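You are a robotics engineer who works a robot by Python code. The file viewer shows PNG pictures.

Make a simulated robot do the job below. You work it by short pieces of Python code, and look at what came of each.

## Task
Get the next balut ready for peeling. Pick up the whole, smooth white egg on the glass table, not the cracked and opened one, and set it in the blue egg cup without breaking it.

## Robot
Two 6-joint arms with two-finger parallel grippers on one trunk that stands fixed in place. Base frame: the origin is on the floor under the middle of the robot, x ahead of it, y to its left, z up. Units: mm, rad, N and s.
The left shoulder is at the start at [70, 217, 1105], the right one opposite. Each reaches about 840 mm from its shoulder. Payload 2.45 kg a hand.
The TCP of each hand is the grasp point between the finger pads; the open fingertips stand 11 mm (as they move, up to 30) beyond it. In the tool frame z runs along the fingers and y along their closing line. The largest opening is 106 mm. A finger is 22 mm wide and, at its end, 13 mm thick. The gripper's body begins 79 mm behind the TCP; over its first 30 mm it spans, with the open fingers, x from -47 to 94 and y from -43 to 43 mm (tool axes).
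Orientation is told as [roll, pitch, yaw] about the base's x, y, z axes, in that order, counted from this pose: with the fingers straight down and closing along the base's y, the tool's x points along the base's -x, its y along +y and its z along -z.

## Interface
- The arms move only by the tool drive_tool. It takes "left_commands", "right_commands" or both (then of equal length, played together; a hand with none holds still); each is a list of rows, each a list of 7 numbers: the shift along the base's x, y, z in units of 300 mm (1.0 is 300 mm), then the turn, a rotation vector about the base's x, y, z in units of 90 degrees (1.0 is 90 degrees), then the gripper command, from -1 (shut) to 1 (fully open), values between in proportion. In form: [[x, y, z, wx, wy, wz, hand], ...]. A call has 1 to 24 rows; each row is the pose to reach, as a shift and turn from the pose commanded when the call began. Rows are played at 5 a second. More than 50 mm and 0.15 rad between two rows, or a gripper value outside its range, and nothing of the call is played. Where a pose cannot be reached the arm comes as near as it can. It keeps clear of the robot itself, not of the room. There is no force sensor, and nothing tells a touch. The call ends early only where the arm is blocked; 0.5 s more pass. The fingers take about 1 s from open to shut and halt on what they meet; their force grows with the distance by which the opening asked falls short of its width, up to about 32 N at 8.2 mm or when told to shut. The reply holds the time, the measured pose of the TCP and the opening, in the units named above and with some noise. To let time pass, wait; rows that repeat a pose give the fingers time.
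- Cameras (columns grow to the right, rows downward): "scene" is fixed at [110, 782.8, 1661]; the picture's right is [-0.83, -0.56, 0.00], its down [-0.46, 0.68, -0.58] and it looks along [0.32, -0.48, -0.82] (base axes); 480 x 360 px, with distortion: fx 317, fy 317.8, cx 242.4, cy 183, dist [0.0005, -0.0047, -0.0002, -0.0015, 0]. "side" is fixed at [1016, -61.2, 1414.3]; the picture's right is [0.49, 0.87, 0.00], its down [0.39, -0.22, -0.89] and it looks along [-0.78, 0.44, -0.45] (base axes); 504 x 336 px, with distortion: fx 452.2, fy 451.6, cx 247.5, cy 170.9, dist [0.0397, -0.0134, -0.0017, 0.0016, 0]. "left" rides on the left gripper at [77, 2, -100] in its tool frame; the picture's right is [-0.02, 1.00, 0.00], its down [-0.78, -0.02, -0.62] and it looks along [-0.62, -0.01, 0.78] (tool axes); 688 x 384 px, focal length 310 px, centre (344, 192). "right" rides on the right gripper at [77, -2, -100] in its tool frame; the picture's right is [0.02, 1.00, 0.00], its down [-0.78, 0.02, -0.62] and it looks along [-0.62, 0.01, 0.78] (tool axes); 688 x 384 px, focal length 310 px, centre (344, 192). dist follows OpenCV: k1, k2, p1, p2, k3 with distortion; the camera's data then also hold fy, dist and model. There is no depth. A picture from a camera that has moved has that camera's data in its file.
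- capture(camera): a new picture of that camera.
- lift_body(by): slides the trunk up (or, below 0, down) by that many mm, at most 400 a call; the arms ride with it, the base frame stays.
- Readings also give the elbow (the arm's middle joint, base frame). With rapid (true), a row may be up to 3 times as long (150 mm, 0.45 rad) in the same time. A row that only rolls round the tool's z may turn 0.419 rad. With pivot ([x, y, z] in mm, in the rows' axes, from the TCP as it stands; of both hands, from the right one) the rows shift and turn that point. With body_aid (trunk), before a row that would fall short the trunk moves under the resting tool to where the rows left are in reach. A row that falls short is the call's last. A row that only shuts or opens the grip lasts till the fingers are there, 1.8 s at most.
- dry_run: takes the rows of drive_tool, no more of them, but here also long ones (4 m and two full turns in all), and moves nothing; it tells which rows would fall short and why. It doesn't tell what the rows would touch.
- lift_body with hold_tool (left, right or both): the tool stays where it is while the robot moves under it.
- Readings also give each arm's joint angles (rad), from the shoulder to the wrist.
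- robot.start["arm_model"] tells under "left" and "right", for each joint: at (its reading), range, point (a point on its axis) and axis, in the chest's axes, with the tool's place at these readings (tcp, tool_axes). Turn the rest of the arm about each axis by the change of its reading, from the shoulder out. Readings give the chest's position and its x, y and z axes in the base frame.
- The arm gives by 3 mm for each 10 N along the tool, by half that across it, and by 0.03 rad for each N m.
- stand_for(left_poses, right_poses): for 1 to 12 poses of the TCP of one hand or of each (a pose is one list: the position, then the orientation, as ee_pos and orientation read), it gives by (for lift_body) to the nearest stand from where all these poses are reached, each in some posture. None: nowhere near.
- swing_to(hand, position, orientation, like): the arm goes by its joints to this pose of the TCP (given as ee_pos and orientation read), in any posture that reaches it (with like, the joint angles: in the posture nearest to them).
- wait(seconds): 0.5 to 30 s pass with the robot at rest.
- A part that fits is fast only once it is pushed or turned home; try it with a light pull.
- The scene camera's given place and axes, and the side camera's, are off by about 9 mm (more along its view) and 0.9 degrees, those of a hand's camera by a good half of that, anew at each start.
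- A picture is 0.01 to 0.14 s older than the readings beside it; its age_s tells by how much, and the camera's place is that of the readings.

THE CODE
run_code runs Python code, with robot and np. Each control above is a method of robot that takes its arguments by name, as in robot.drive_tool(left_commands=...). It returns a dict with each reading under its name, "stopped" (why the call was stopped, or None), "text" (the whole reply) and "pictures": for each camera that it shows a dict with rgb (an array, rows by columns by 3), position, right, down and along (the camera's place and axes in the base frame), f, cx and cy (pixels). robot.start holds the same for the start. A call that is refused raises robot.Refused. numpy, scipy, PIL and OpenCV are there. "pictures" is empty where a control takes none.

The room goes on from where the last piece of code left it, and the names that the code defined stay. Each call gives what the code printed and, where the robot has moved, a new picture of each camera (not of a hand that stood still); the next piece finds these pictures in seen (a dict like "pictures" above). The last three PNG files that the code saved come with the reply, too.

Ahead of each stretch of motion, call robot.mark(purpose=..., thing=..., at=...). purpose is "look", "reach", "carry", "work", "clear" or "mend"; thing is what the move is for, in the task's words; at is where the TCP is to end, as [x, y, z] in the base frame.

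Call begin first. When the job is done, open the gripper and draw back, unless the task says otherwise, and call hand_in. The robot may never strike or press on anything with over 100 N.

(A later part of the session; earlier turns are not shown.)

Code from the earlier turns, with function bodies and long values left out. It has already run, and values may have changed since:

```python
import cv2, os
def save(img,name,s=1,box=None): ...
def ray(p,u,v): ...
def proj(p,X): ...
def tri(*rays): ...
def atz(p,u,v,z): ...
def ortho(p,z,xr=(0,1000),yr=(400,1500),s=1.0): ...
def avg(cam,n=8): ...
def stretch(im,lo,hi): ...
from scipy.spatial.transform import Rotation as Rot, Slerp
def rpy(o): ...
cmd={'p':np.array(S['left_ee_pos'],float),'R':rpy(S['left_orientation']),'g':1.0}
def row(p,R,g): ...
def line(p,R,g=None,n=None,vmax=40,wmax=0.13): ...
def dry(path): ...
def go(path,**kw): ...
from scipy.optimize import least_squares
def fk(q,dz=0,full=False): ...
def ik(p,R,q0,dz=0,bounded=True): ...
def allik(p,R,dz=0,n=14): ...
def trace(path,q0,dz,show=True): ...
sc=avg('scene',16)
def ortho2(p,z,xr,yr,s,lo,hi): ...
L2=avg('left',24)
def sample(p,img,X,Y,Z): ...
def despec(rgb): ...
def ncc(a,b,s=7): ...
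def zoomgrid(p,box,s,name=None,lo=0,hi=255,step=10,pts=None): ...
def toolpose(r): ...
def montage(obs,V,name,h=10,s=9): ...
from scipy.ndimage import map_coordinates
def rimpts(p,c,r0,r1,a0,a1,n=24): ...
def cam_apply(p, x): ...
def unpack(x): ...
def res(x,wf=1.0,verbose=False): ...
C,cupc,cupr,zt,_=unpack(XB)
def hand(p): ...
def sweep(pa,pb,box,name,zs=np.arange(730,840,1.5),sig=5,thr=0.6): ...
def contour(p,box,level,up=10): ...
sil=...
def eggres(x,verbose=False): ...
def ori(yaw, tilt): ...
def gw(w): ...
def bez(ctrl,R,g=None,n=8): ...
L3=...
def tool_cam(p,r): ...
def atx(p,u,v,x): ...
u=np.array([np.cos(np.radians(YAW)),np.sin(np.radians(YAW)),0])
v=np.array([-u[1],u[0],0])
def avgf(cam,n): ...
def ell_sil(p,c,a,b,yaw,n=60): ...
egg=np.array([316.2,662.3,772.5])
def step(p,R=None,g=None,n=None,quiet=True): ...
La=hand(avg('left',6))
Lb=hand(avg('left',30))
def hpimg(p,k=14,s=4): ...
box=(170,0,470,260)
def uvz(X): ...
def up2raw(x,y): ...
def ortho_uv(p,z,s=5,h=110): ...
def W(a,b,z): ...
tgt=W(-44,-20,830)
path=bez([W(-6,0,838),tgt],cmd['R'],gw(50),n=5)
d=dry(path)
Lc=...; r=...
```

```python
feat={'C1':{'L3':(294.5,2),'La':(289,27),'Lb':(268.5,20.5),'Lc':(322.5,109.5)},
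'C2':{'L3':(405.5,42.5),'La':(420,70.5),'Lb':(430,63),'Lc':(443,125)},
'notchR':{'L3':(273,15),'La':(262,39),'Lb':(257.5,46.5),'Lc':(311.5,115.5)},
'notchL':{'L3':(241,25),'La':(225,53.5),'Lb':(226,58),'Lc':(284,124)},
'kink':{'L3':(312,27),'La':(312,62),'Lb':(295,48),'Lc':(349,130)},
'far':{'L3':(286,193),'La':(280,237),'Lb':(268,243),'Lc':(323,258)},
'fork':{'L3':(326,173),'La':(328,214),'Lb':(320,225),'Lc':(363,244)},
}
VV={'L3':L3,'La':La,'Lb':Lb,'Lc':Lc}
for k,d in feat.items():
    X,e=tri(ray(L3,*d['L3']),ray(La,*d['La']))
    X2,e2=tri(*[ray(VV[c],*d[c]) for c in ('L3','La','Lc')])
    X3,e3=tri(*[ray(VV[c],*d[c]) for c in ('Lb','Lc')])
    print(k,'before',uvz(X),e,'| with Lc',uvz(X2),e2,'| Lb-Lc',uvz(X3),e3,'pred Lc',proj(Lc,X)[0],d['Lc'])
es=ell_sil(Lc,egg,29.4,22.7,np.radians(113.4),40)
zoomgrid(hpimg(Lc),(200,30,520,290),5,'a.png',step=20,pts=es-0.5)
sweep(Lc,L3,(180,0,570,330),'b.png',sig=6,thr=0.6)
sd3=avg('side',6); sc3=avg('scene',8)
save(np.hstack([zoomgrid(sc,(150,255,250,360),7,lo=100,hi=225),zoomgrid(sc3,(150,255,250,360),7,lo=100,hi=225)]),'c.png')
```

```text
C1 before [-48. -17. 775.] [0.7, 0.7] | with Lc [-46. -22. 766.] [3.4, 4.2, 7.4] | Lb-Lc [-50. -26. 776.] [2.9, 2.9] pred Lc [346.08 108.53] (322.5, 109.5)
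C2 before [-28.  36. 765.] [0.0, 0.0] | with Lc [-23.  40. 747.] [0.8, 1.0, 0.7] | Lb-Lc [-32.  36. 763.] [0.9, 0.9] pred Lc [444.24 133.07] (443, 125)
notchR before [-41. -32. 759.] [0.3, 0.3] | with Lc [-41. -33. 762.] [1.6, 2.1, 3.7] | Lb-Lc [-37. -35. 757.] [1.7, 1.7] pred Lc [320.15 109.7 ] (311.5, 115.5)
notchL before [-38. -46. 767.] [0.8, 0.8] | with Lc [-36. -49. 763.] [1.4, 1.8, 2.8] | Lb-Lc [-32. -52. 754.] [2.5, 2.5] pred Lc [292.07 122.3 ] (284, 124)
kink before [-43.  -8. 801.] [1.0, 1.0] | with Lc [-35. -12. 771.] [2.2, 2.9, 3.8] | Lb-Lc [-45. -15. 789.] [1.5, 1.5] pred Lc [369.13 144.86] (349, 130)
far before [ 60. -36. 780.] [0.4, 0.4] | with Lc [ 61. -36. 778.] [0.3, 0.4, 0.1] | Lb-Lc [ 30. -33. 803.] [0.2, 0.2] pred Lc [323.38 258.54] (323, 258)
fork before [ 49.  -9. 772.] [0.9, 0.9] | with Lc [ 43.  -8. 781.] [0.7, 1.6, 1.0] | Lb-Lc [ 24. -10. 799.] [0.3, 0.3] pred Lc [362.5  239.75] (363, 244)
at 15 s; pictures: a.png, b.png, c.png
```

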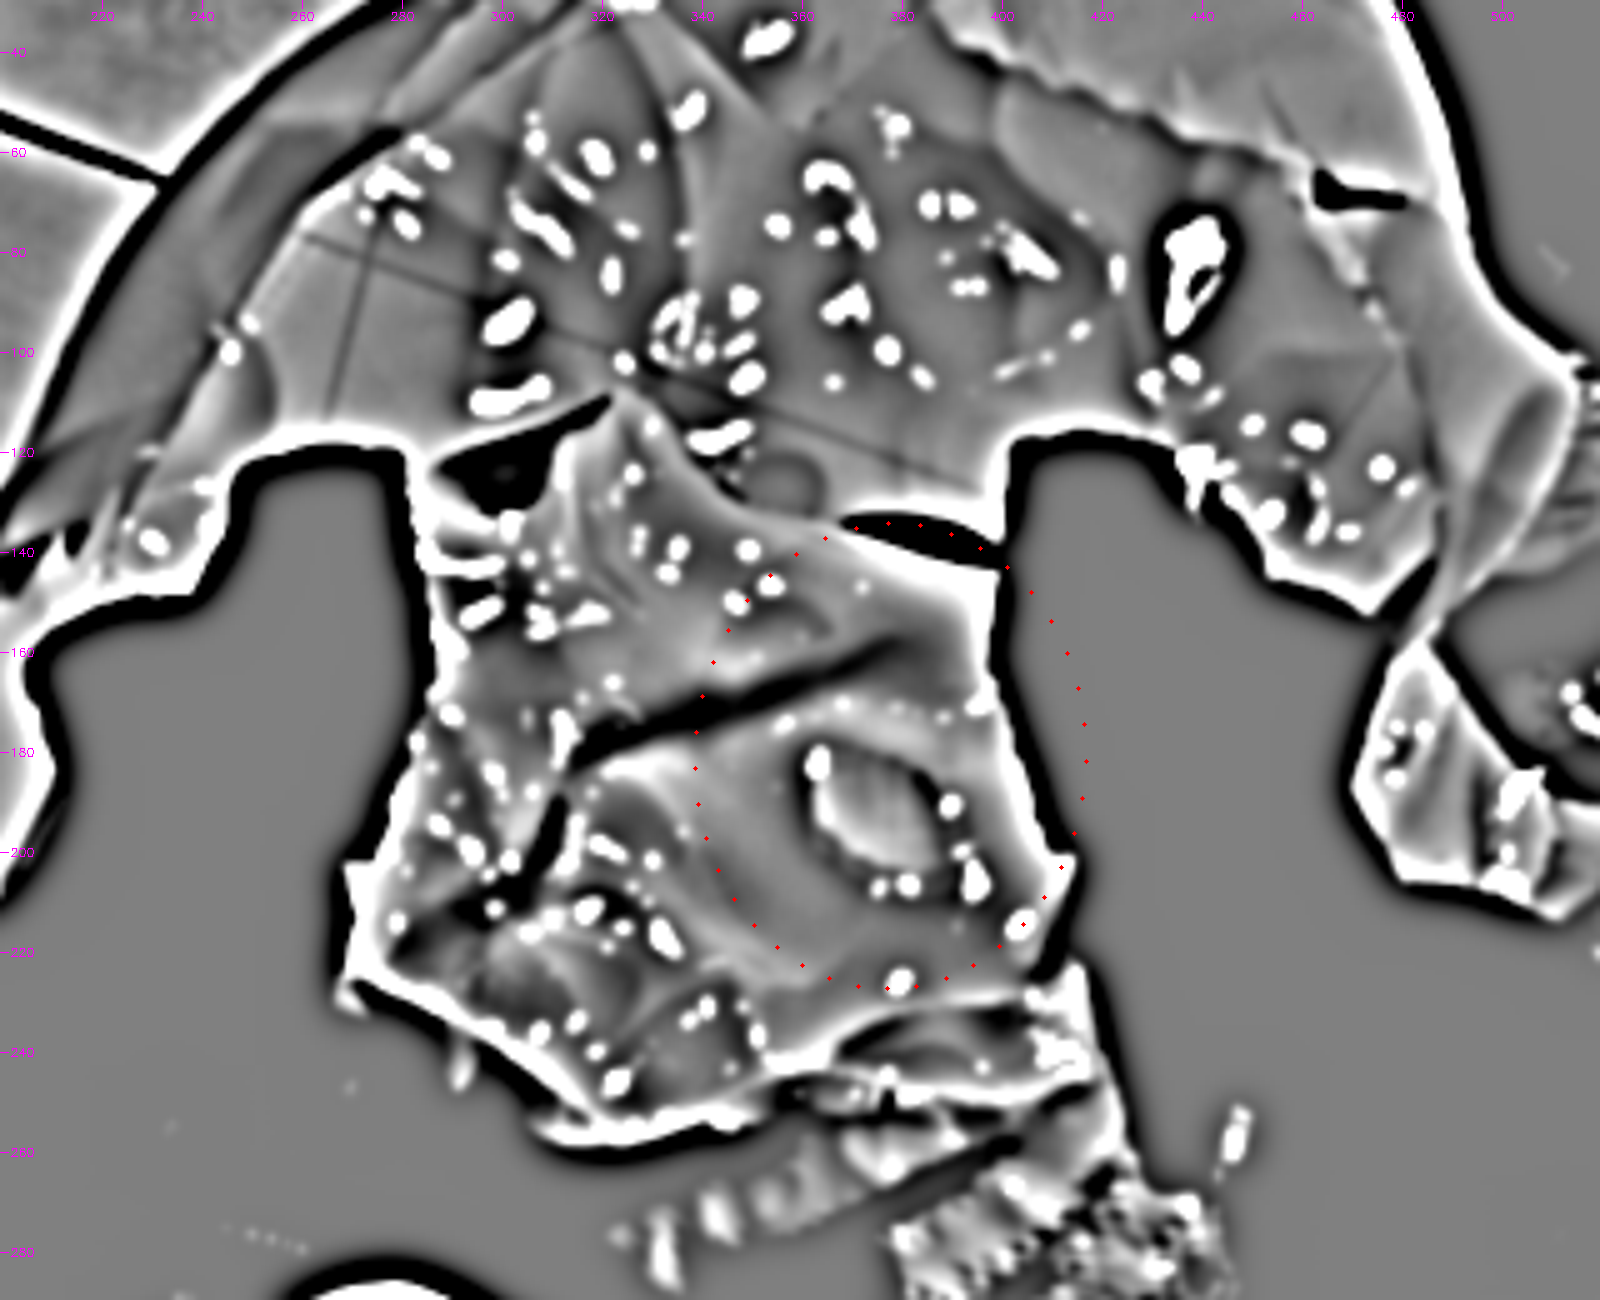

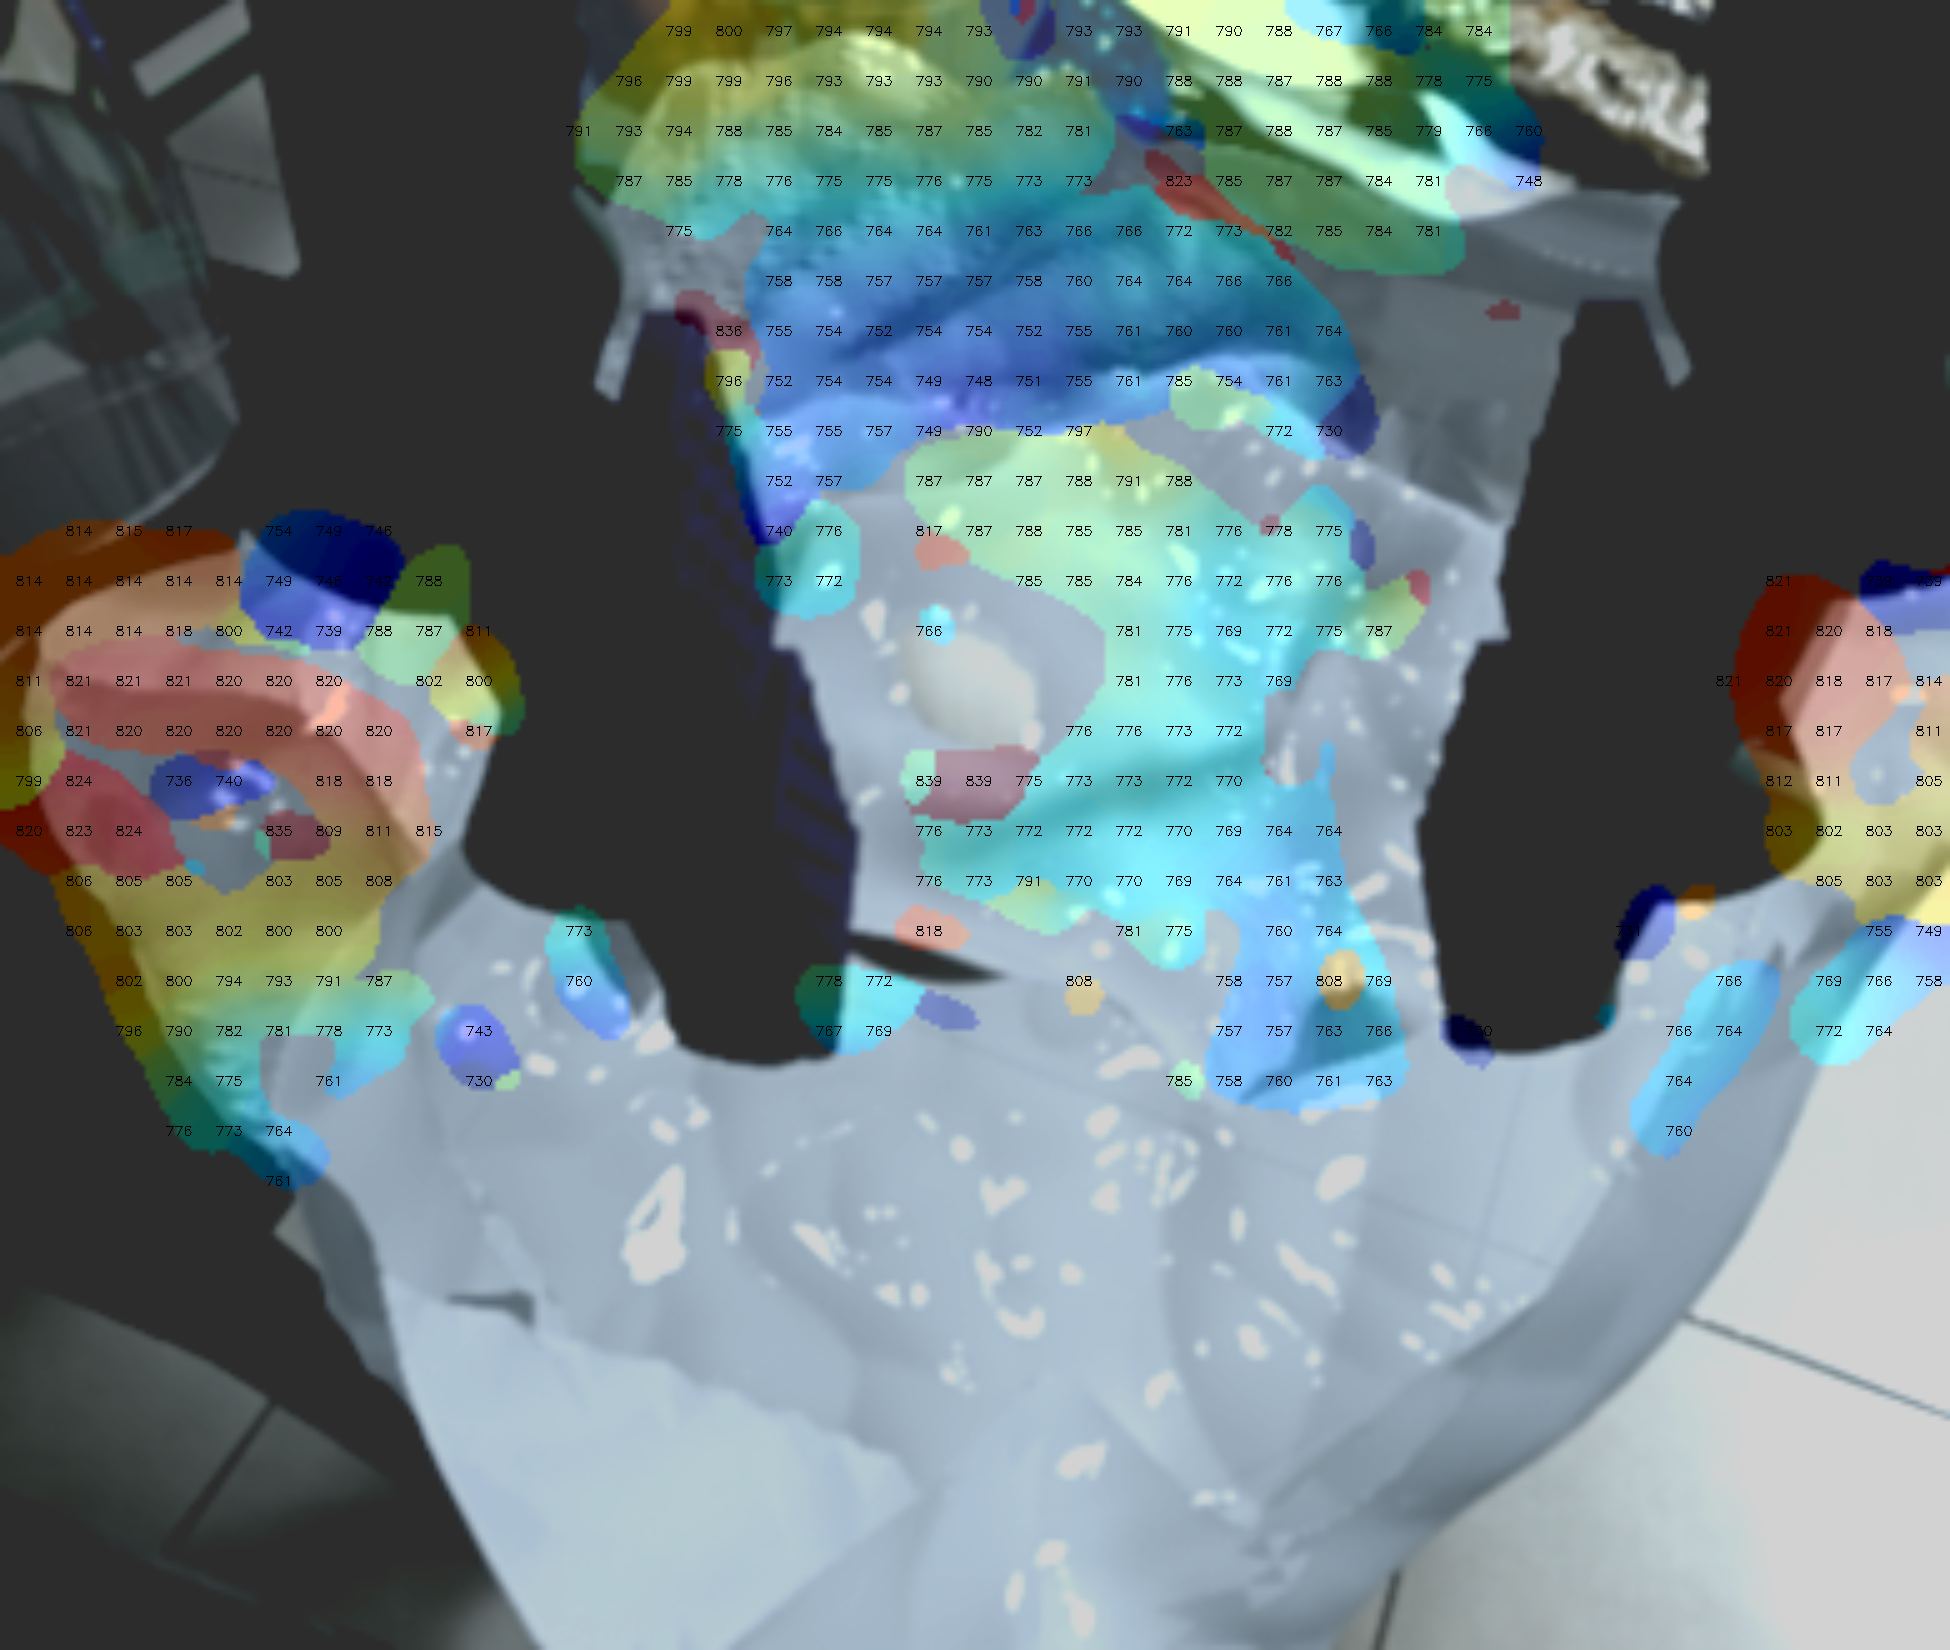

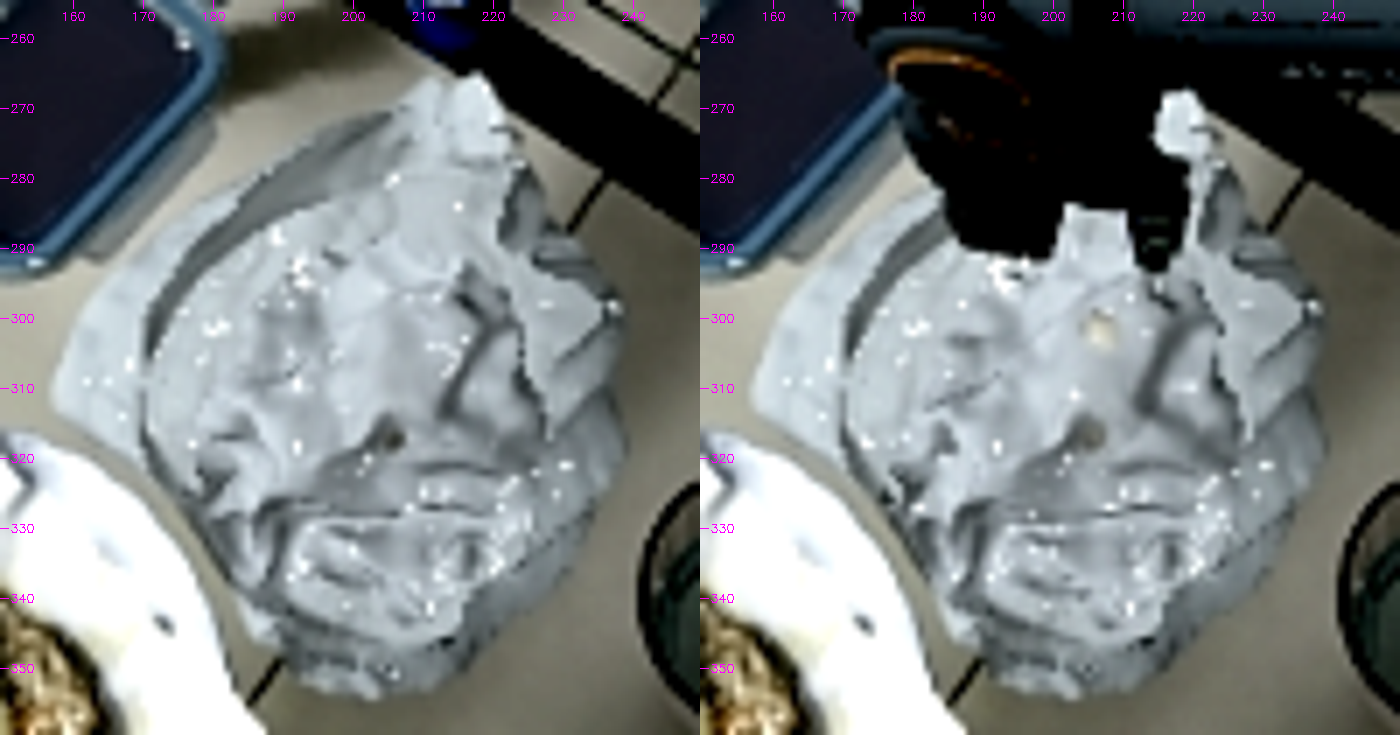

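```python
cmd['p']=np.array(r['left_ee_pos'],float); cmd['R']=rpy(r['left_orientation'])
Rg=ori(113,0)
wp=[(-50,-17,826,38),(-57,-14,817,27),(-62,-11.5,805,25),(-63,-11,794,25),(-63,-11,786,25),(-61,-10.5,783.5,28),(-56,-9.5,783,33),(-50,-8,783,39),(-44,-6,783,44),(-39,-4.5,783,46)]
path=[(W(a,b,z),Rg,gw(w)) for a,b,z,w in wp]
d=dry(path)
if 'every row' in d['text']:
    robot.mark(purpose="work",thing="plastic film lying over the egg",at=[float(x) for x in W(-4.5,0,783)])
    r=go(path); print(uvz(r['left_ee_pos']))
    Ld=hand(avg('left',12))
    es=ell_sil(Ld,egg,29.4,22.7,np.radians(113.4),40)
    zoomgrid(Ld,(180,50,540,340),4,'a.png',lo=60,hi=225,step=20,pts=es-0.5)
```

```text
every row is in reach
clock: 18.5
left_ee_pos: [335.7, 628.5, 782.6]
left_orientation: [0.006, 0.012, 1.973]
left_grip_width: 46.0
left_joint angles: [-0.054, 0.96, 0.0, 0.974, 1.087, -1.199, 1.454]
left_elbow: [91.2, 461.5, 1131.5]
right_ee_pos: [606.9, 4.9, 1320.0]
right_orientation: [-0.002, 0.003, -0.001]
right_grip_width: 105.9
right_joint angles: [1.934, -0.361, 0.0, 0.091, 0.138, -2.0, 0.396]
right_elbow: [317.0, -111.6, 1434.2]
left joints allow a turn about the tool's z of: [4.363, -1.571]
trunk travel left (down, up): [-777.0, 163.0]
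chest position: [3.7, 2.5, 1304.7]
chest axes: [[1.0, 0.0, -0.0028], [0.0, 1.0, -0.0022], [0.0028, 0.0022, 1.0]]
[-39.  -5. 783.]
at 19 s; pictures: scene, left, side, a.png
```

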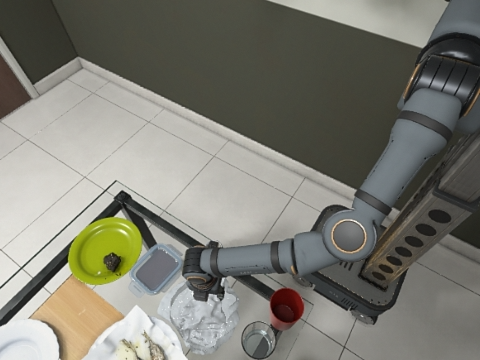

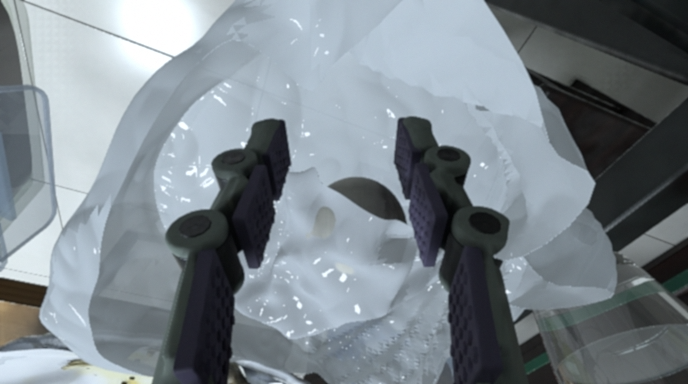

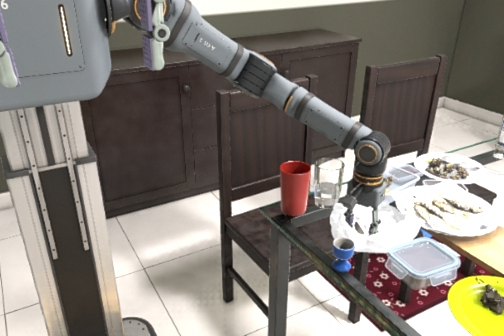

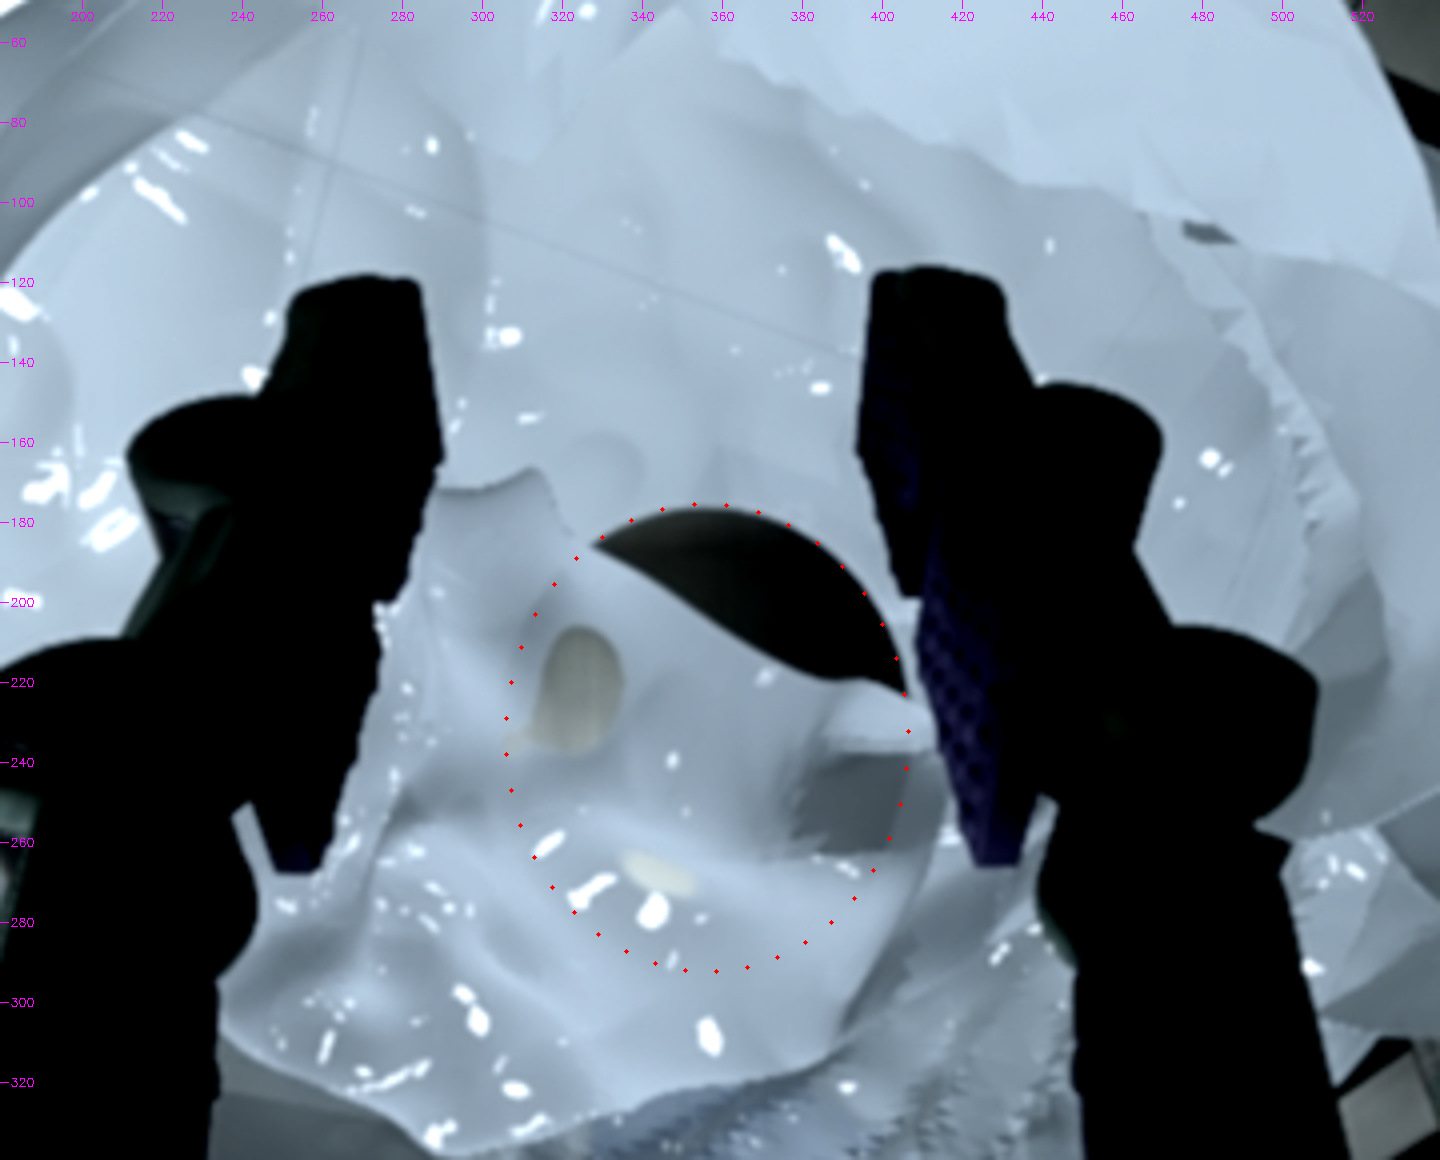

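```python
Ld=hand(avg('left',30))
def edgepts(p,c,angs,r0,r1,sign=1):
    g=cv2.GaussianBlur(p['rgb'].astype(np.float32).mean(2),(0,0),0.6); out=[]
    for a in np.radians(angs):
        rr=np.arange(r0,r1,0.1); uu=c[0]+rr*np.cos(a); vv=c[1]+rr*np.sin(a)
        s=map_coordinates(g,[vv-0.5,uu-0.5],order=3); k=(sign*np.gradient(s)).argmax(); out.append((uu[k],vv[k]))
    return np.array(out)
sil2={'Ld':edgepts(Ld,(357,230),np.arange(-120,-10,7),44,57),
'L2':edgepts(L2,(354,200),np.arange(-110,-8,8),23,32),
'La':edgepts(La,(342,125),np.arange(-90,-52,8),47,57),
'Lc':edgepts(Lc,(378,175),np.arange(-98,-62,8),37,47),
'Lb':edgepts(Lb,(340,130),list(np.arange(-125,-65,8))+[-20,-10,0,10,20,30],47,58),
'L1':sil['L1']}
PV={'Ld':Ld,'L2':C['L2'],'La':La,'Lc':Lc,'Lb':Lb,'L1':C['L1']}
sg={'Ld':0.5,'L2':0.4,'La':0.5,'Lc':0.5,'Lb':1.2,'L1':0.6}
ss=np.linspace(-1,1,201)
def eggpts(x):
    c=x[:3];a,b,yaw,pit,k=x[3:8]
    R=Rot.from_euler('yz',[-pit,yaw]).as_matrix()
    ph=np.linspace(0,np.pi,41); s=np.cos(ph); rr=b*np.sin(ph)*(1-k*s)   # k>0: far end pointed
    th=np.linspace(0,2*np.pi,48,endpoint=False)
    P=np.stack([np.repeat(a*s,48),np.outer(rr,np.cos(th)).ravel(),np.outer(rr,np.sin(th)).ravel()],1)
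    return P@R.T+c
def sd_px(uvs,pts):
    h=cv2.convexHull(uvs.astype(np.float32)*100)
    return np.array([cv2.pointPolygonTest(h,(float(a*100),float(b*100)),True)/100 for a,b in pts])
def er(x,k,verbose=False):
    P=eggpts(np.r_[x[:7],k]); r_=[]
    for i,(c,pp) in enumerate(sil2.items()):
        e=sd_px(proj(PV[c],P)+x[7+2*i:9+2*i],pp); r_+=list(e/sg[c])
        if verbose: print(c,e)
    r_+=list(sd_px(proj(L3,P),[(335,153.5),(318,143.5),(298.5,77.5),(305.5,59.5),(318.5,48)])/np.array([2,2,1,1,1]))
    return np.r_[r_,(P[:,2].min()-750)/2,(x[6]+1.0*k)/0.1,(x[3]-29.5)/4,x[7:]/0.8]
for k in (-0.15,-0.08,0,0.08,0.15):
    s=least_squares(er,np.r_[egg,29.4,22.7,np.radians(113),0.001,np.full(12,0.01)],args=(k,),diff_step=None,x_scale=np.r_[1,1,1,1,1,.05,.05,np.ones(12)],jac=lambda x,k:np.stack([(er(x+d,k)-er(x-d,k))/(2*d.sum()) for d in np.diag(np.r_[.1,.1,.1,.1,.1,.005,.005,np.full(12,.1)])],1),max_nfev=25)
    print(k,round(s.cost,1),uvz(s.x[:3]),s.x[:5],np.degrees(s.x[5:7]))
save(np.hstack([zoomgrid(Ld,(290,160,430,300),6,pts=sil2['Ld']-0.5),zoomgrid(Lb,(270,60,410,200),6,lo=135,hi=215,pts=sil2['Lb']-0.5)]),'a.png')
```

```text
-0.15 57.0 [ -2.  -1. 772.] [317.97 660.7  772.42  28.41  24.82] [102.62  -6.76]
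-0.08 45.9 [ -1.  -1. 773.] [317.67 661.36 772.55  29.01  24.25] [104.02  -6.83]
0 37.0 [ -1.  -1. 773.] [317.28 661.71 773.26  29.04  23.48] [106.45  -0.79]
0.08 32.3 [ -0.  -1. 773.] [316.77 662.37 773.45  29.77  22.75] [108.6   -0.64]
0.15 30.4 [  1.   0. 773.] [315.6  663.46 772.78  31.27  22.19] [113.52  -5.09]
at 19 s; pictures: a.png
```

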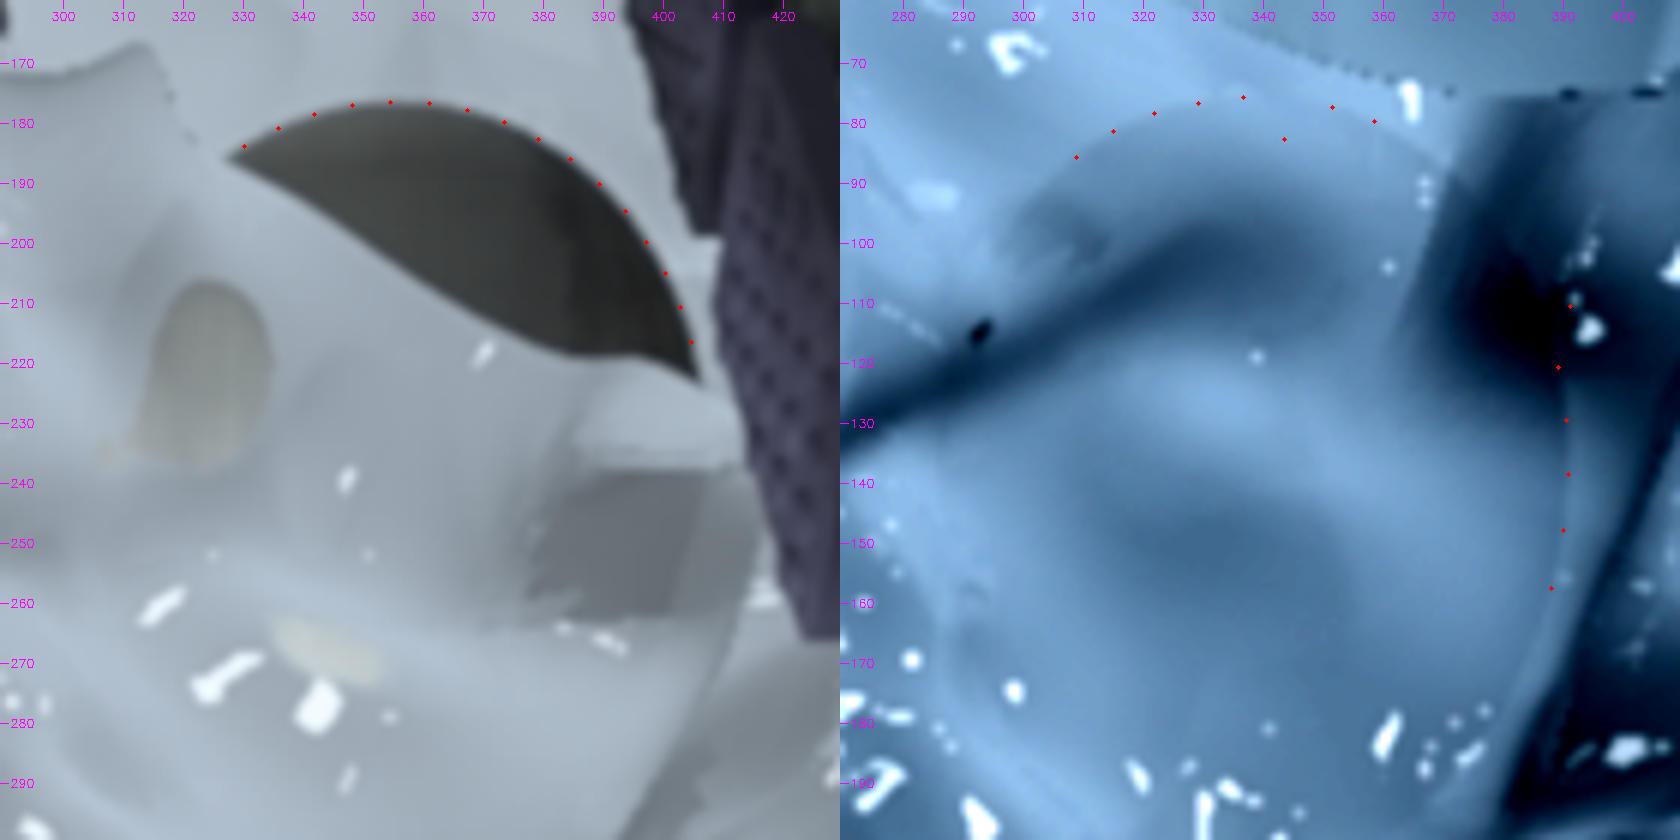

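```python
wp=[(-36,-3,783,53),(-32,-1.8,783,57),(-26,-0.8,783,57),(-19,-0.3,783,57),(-12,-0.3,783,57),(-7.5,-0.3,783,57),(-6,-0.3,783,57)]
path=[(W(a,b,z),ori(112,0),gw(w)) for a,b,z,w in wp]
robot.mark(purpose="reach",thing="whole white egg",at=[float(x) for x in W(-6,0,783)])
r=go(path); print(uvz(r['left_ee_pos']))
Le=hand(avg('left',12))
es=ell_sil(Le,egg,29.4,22.7,np.radians(111),40)
zoomgrid(Le,(180,50,540,340),4,'a.png',lo=30,hi=225,step=20,pts=es-0.5)
```

```text
clock: 20.6
left_ee_pos: [319.3, 656.6, 782.5]
left_orientation: [0.003, 0.005, 1.959]
left_grip_width: 56.6
left_joint angles: [-0.03, 0.979, 0.0, 0.864, 1.122, -1.176, 1.333]
left_elbow: [95.3, 462.1, 1139.9]
right_ee_pos: [607.0, 4.9, 1320.0]
right_orientation: [-0.002, 0.003, -0.001]
right_grip_width: 105.9
right_joint angles: [1.936, -0.36, 0.0, 0.091, 0.138, -2.0, 0.396]
right_elbow: [317.0, -111.6, 1434.2]
left joints allow a turn about the tool's z of: [4.189, -1.571]
trunk travel left (down, up): [-777.0, 163.0]
chest position: [3.7, 2.6, 1304.7]
chest axes: [[1.0, 0.0, -0.0028], [0.0, 1.0, -0.0023], [0.0028, 0.0023, 1.0]]
[ -6.  -1. 782.]
at 21 s; pictures: scene, left, side, a.png
```

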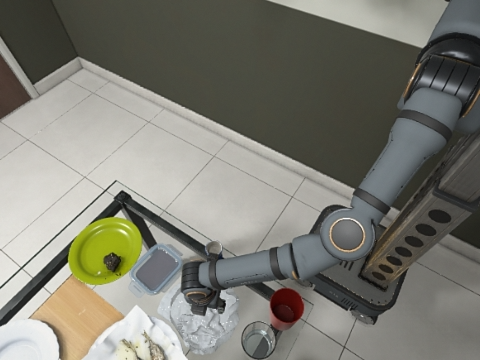

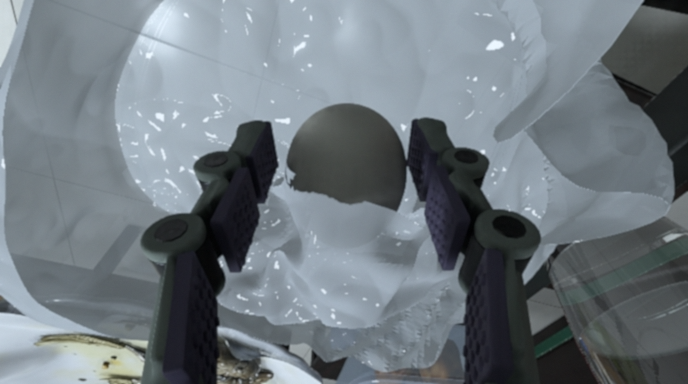

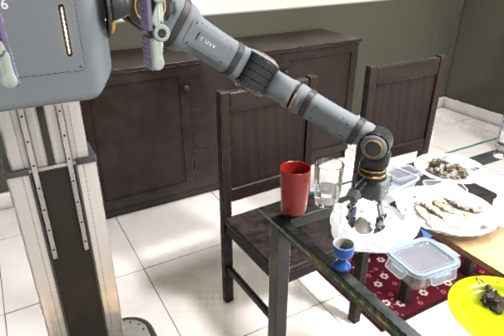

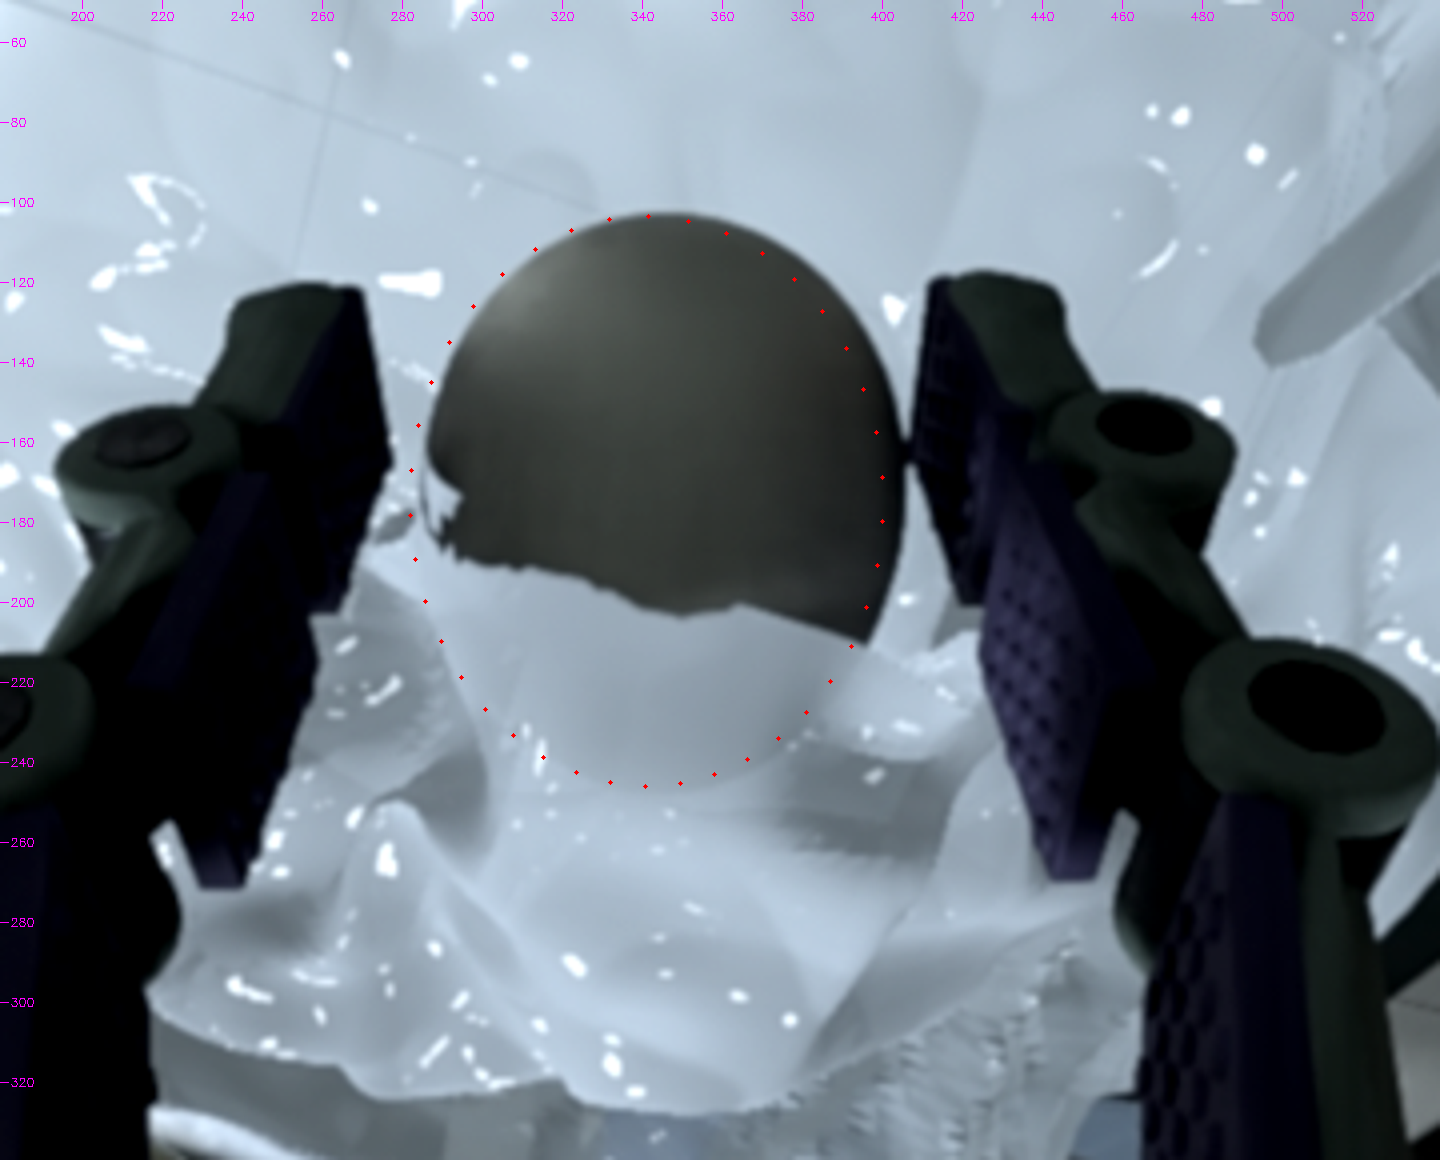

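```python
pe=edgepts(Le,(346,170),list(np.arange(-170,35,8)),52,72)
def er2(x):
    P=eggpts(np.r_[x[:7],0.1]); e=sd_px(proj(Le,P),pe)
    return np.r_[e/0.4,(P[:,2].min()-750.3)/1.5,(x[6]+0.05)/0.08,(x[3]-30)/1.5]
def numjac(f,h): return lambda x:np.stack([(f(x+d)-f(x-d))/(2*d.sum()) for d in np.diag(h)],1)
s=least_squares(er2,np.r_[egg,30,23,np.radians(111),0.001],jac=numjac(er2,[.1,.1,.1,.1,.1,.005,.005]),x_scale=[1,1,1,1,1,.05,.05],max_nfev=30)
EG=s.x; d_=EG[:3]-np.r_[egg[:2],0]; print(s.cost,d_@u,d_@v,EG[:5],np.degrees(EG[5:]))
robot.mark(purpose="reach",thing="whole white egg",at=[float(x) for x in W(-6,0.9,783)])
p_=W(-6,0.9,783)
r=go([(p_,cmd['R'],gw(50)),(p_,cmd['R'],gw(44)),(p_,cmd['R'],gw(44))])
Lf=hand(avg('left',8))
zoomgrid(Lf,(220,70,480,280),5,'a.png',lo=10,hi=200,step=20)
```

```text
1.2073383796336057 1.096430849412568 1.462120562442217 [314.43 662.74 773.3   31.06  22.67] [109.17  -1.83]
clock: 21.9
left_ee_pos: [318.0, 655.7, 782.8]
left_orientation: [0.004, 0.005, 1.959]
left_grip_width: 46.5
left_joint angles: [-0.033, 0.979, 0.0, 0.867, 1.122, -1.178, 1.335]
left_elbow: [93.8, 463.5, 1140.7]
right_ee_pos: [607.0, 5.0, 1320.0]
right_orientation: [-0.002, 0.003, -0.001]
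right_grip_width: 105.9
right_joint angles: [1.936, -0.36, 0.0, 0.091, 0.138, -2.0, 0.396]
right_elbow: [317.0, -111.6, 1434.2]
left joints allow a turn about the tool's z of: [4.189, -1.571]
trunk travel left (down, up): [-777.0, 163.0]
chest position: [3.7, 2.7, 1304.7]
chest axes: [[1.0, 0.0, -0.0028], [0.0, 1.0, -0.0024], [0.0028, 0.0024, 1.0]]
at 22 s; pictures: scene, left, side, a.png
```

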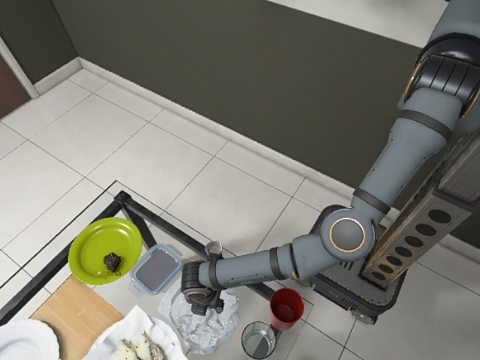

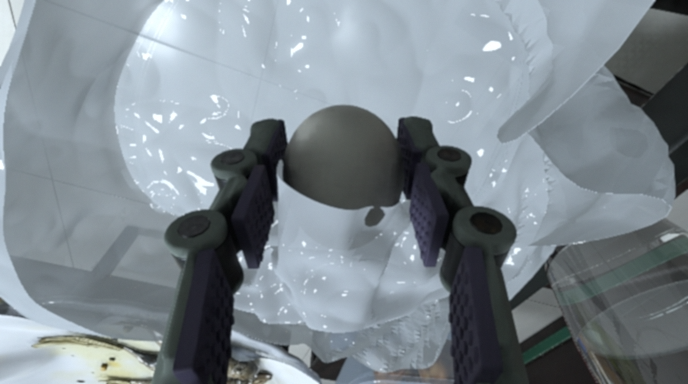

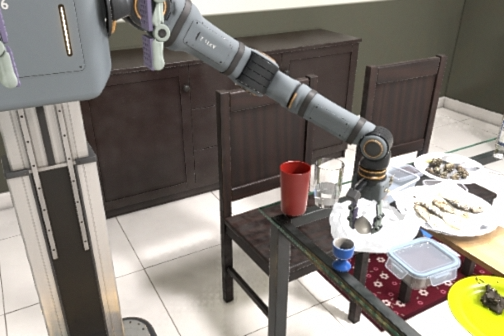

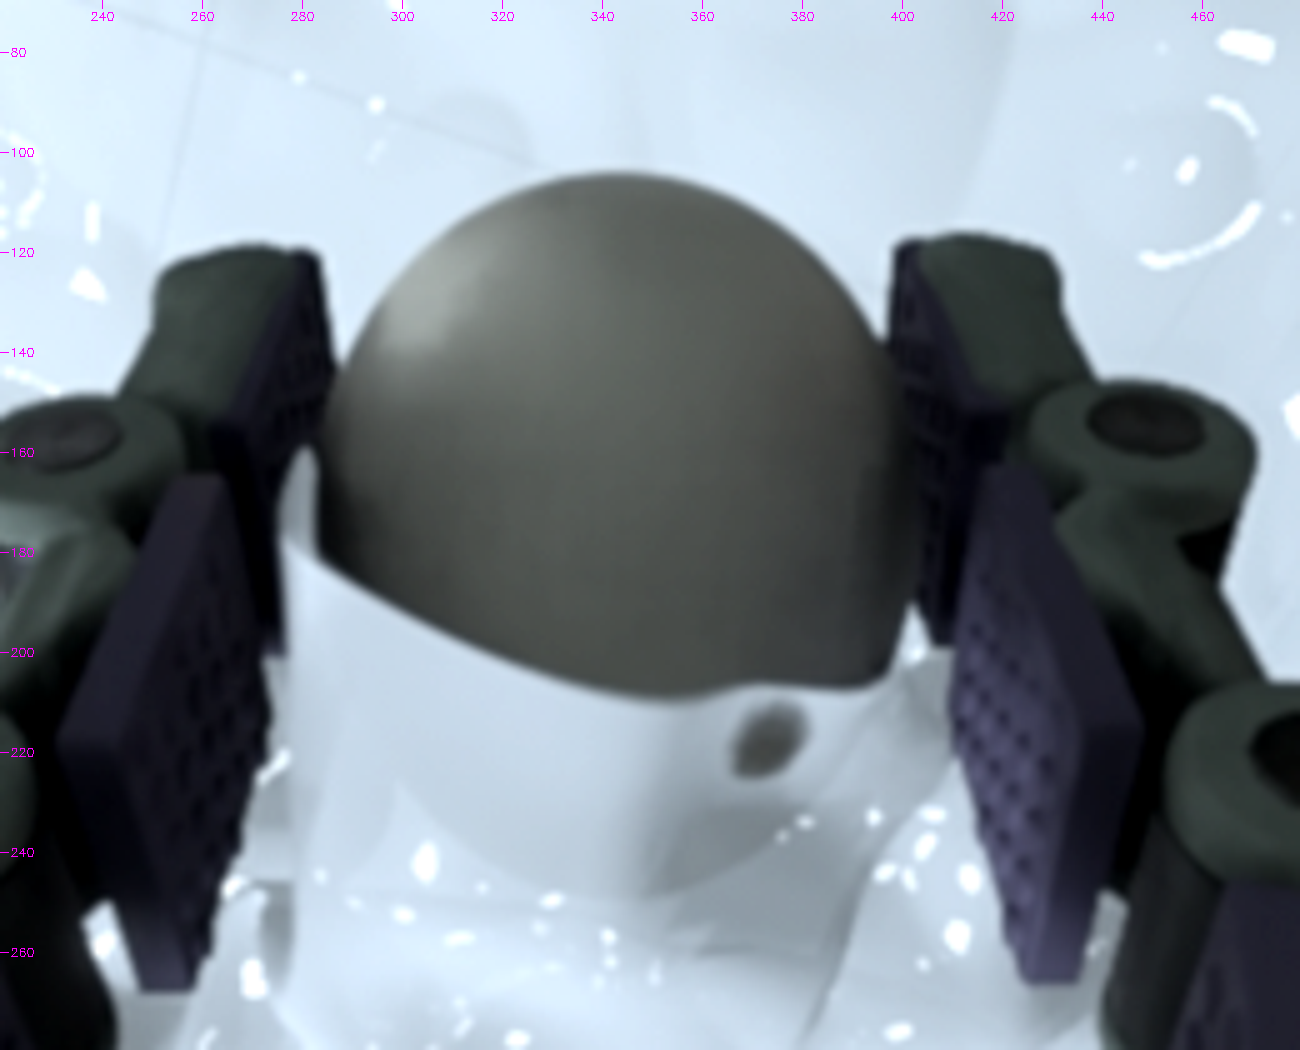

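```python
wp=[(-7,0.5,786),(-11,-0.5,791),(-17,-2.5,798),(-22,-5,807),(-25,-7,817),(-26,-8,824)]
path=[(W(a,b,z),cmd['R'],cmd['g']) for a,b,z in wp]
robot.mark(purpose="carry",thing="whole white egg",at=[393,517,828])
r=go(path); print(uvz(r['left_ee_pos']))
Lg=hand(avg('left',12)); sdg=avg('side',6)
zoomgrid(Lg,(200,40,500,300),4,'a.png',lo=10,hi=220,step=20)
zoomgrid(sdg,(320,170,430,280),9,'b.png',step=20)
```

```text
clock: 24.4
left_ee_pos: [333.7, 640.0, 822.4]
left_orientation: [0.007, 0.004, 1.959]
left_grip_width: 46.5
left_joint angles: [-0.155, 1.094, 0.0, 1.077, 1.22, -1.215, 1.489]
left_elbow: [78.1, 479.8, 1163.6]
right_ee_pos: [607.0, 5.0, 1320.0]
right_orientation: [-0.002, 0.003, -0.001]
right_grip_width: 105.9
right_joint angles: [1.936, -0.36, 0.0, 0.091, 0.138, -2.0, 0.396]
right_elbow: [317.0, -111.6, 1434.2]
left joints allow a turn about the tool's z of: [4.363, -1.396]
trunk travel left (down, up): [-777.0, 163.0]
chest position: [3.8, 2.7, 1304.7]
chest axes: [[1.0, 0.0, -0.0029], [0.0, 1.0, -0.0024], [0.0029, 0.0024, 1.0]]
[-27.  -7. 822.]
at 25 s; pictures: scene, left, side, a.png, b.png
```

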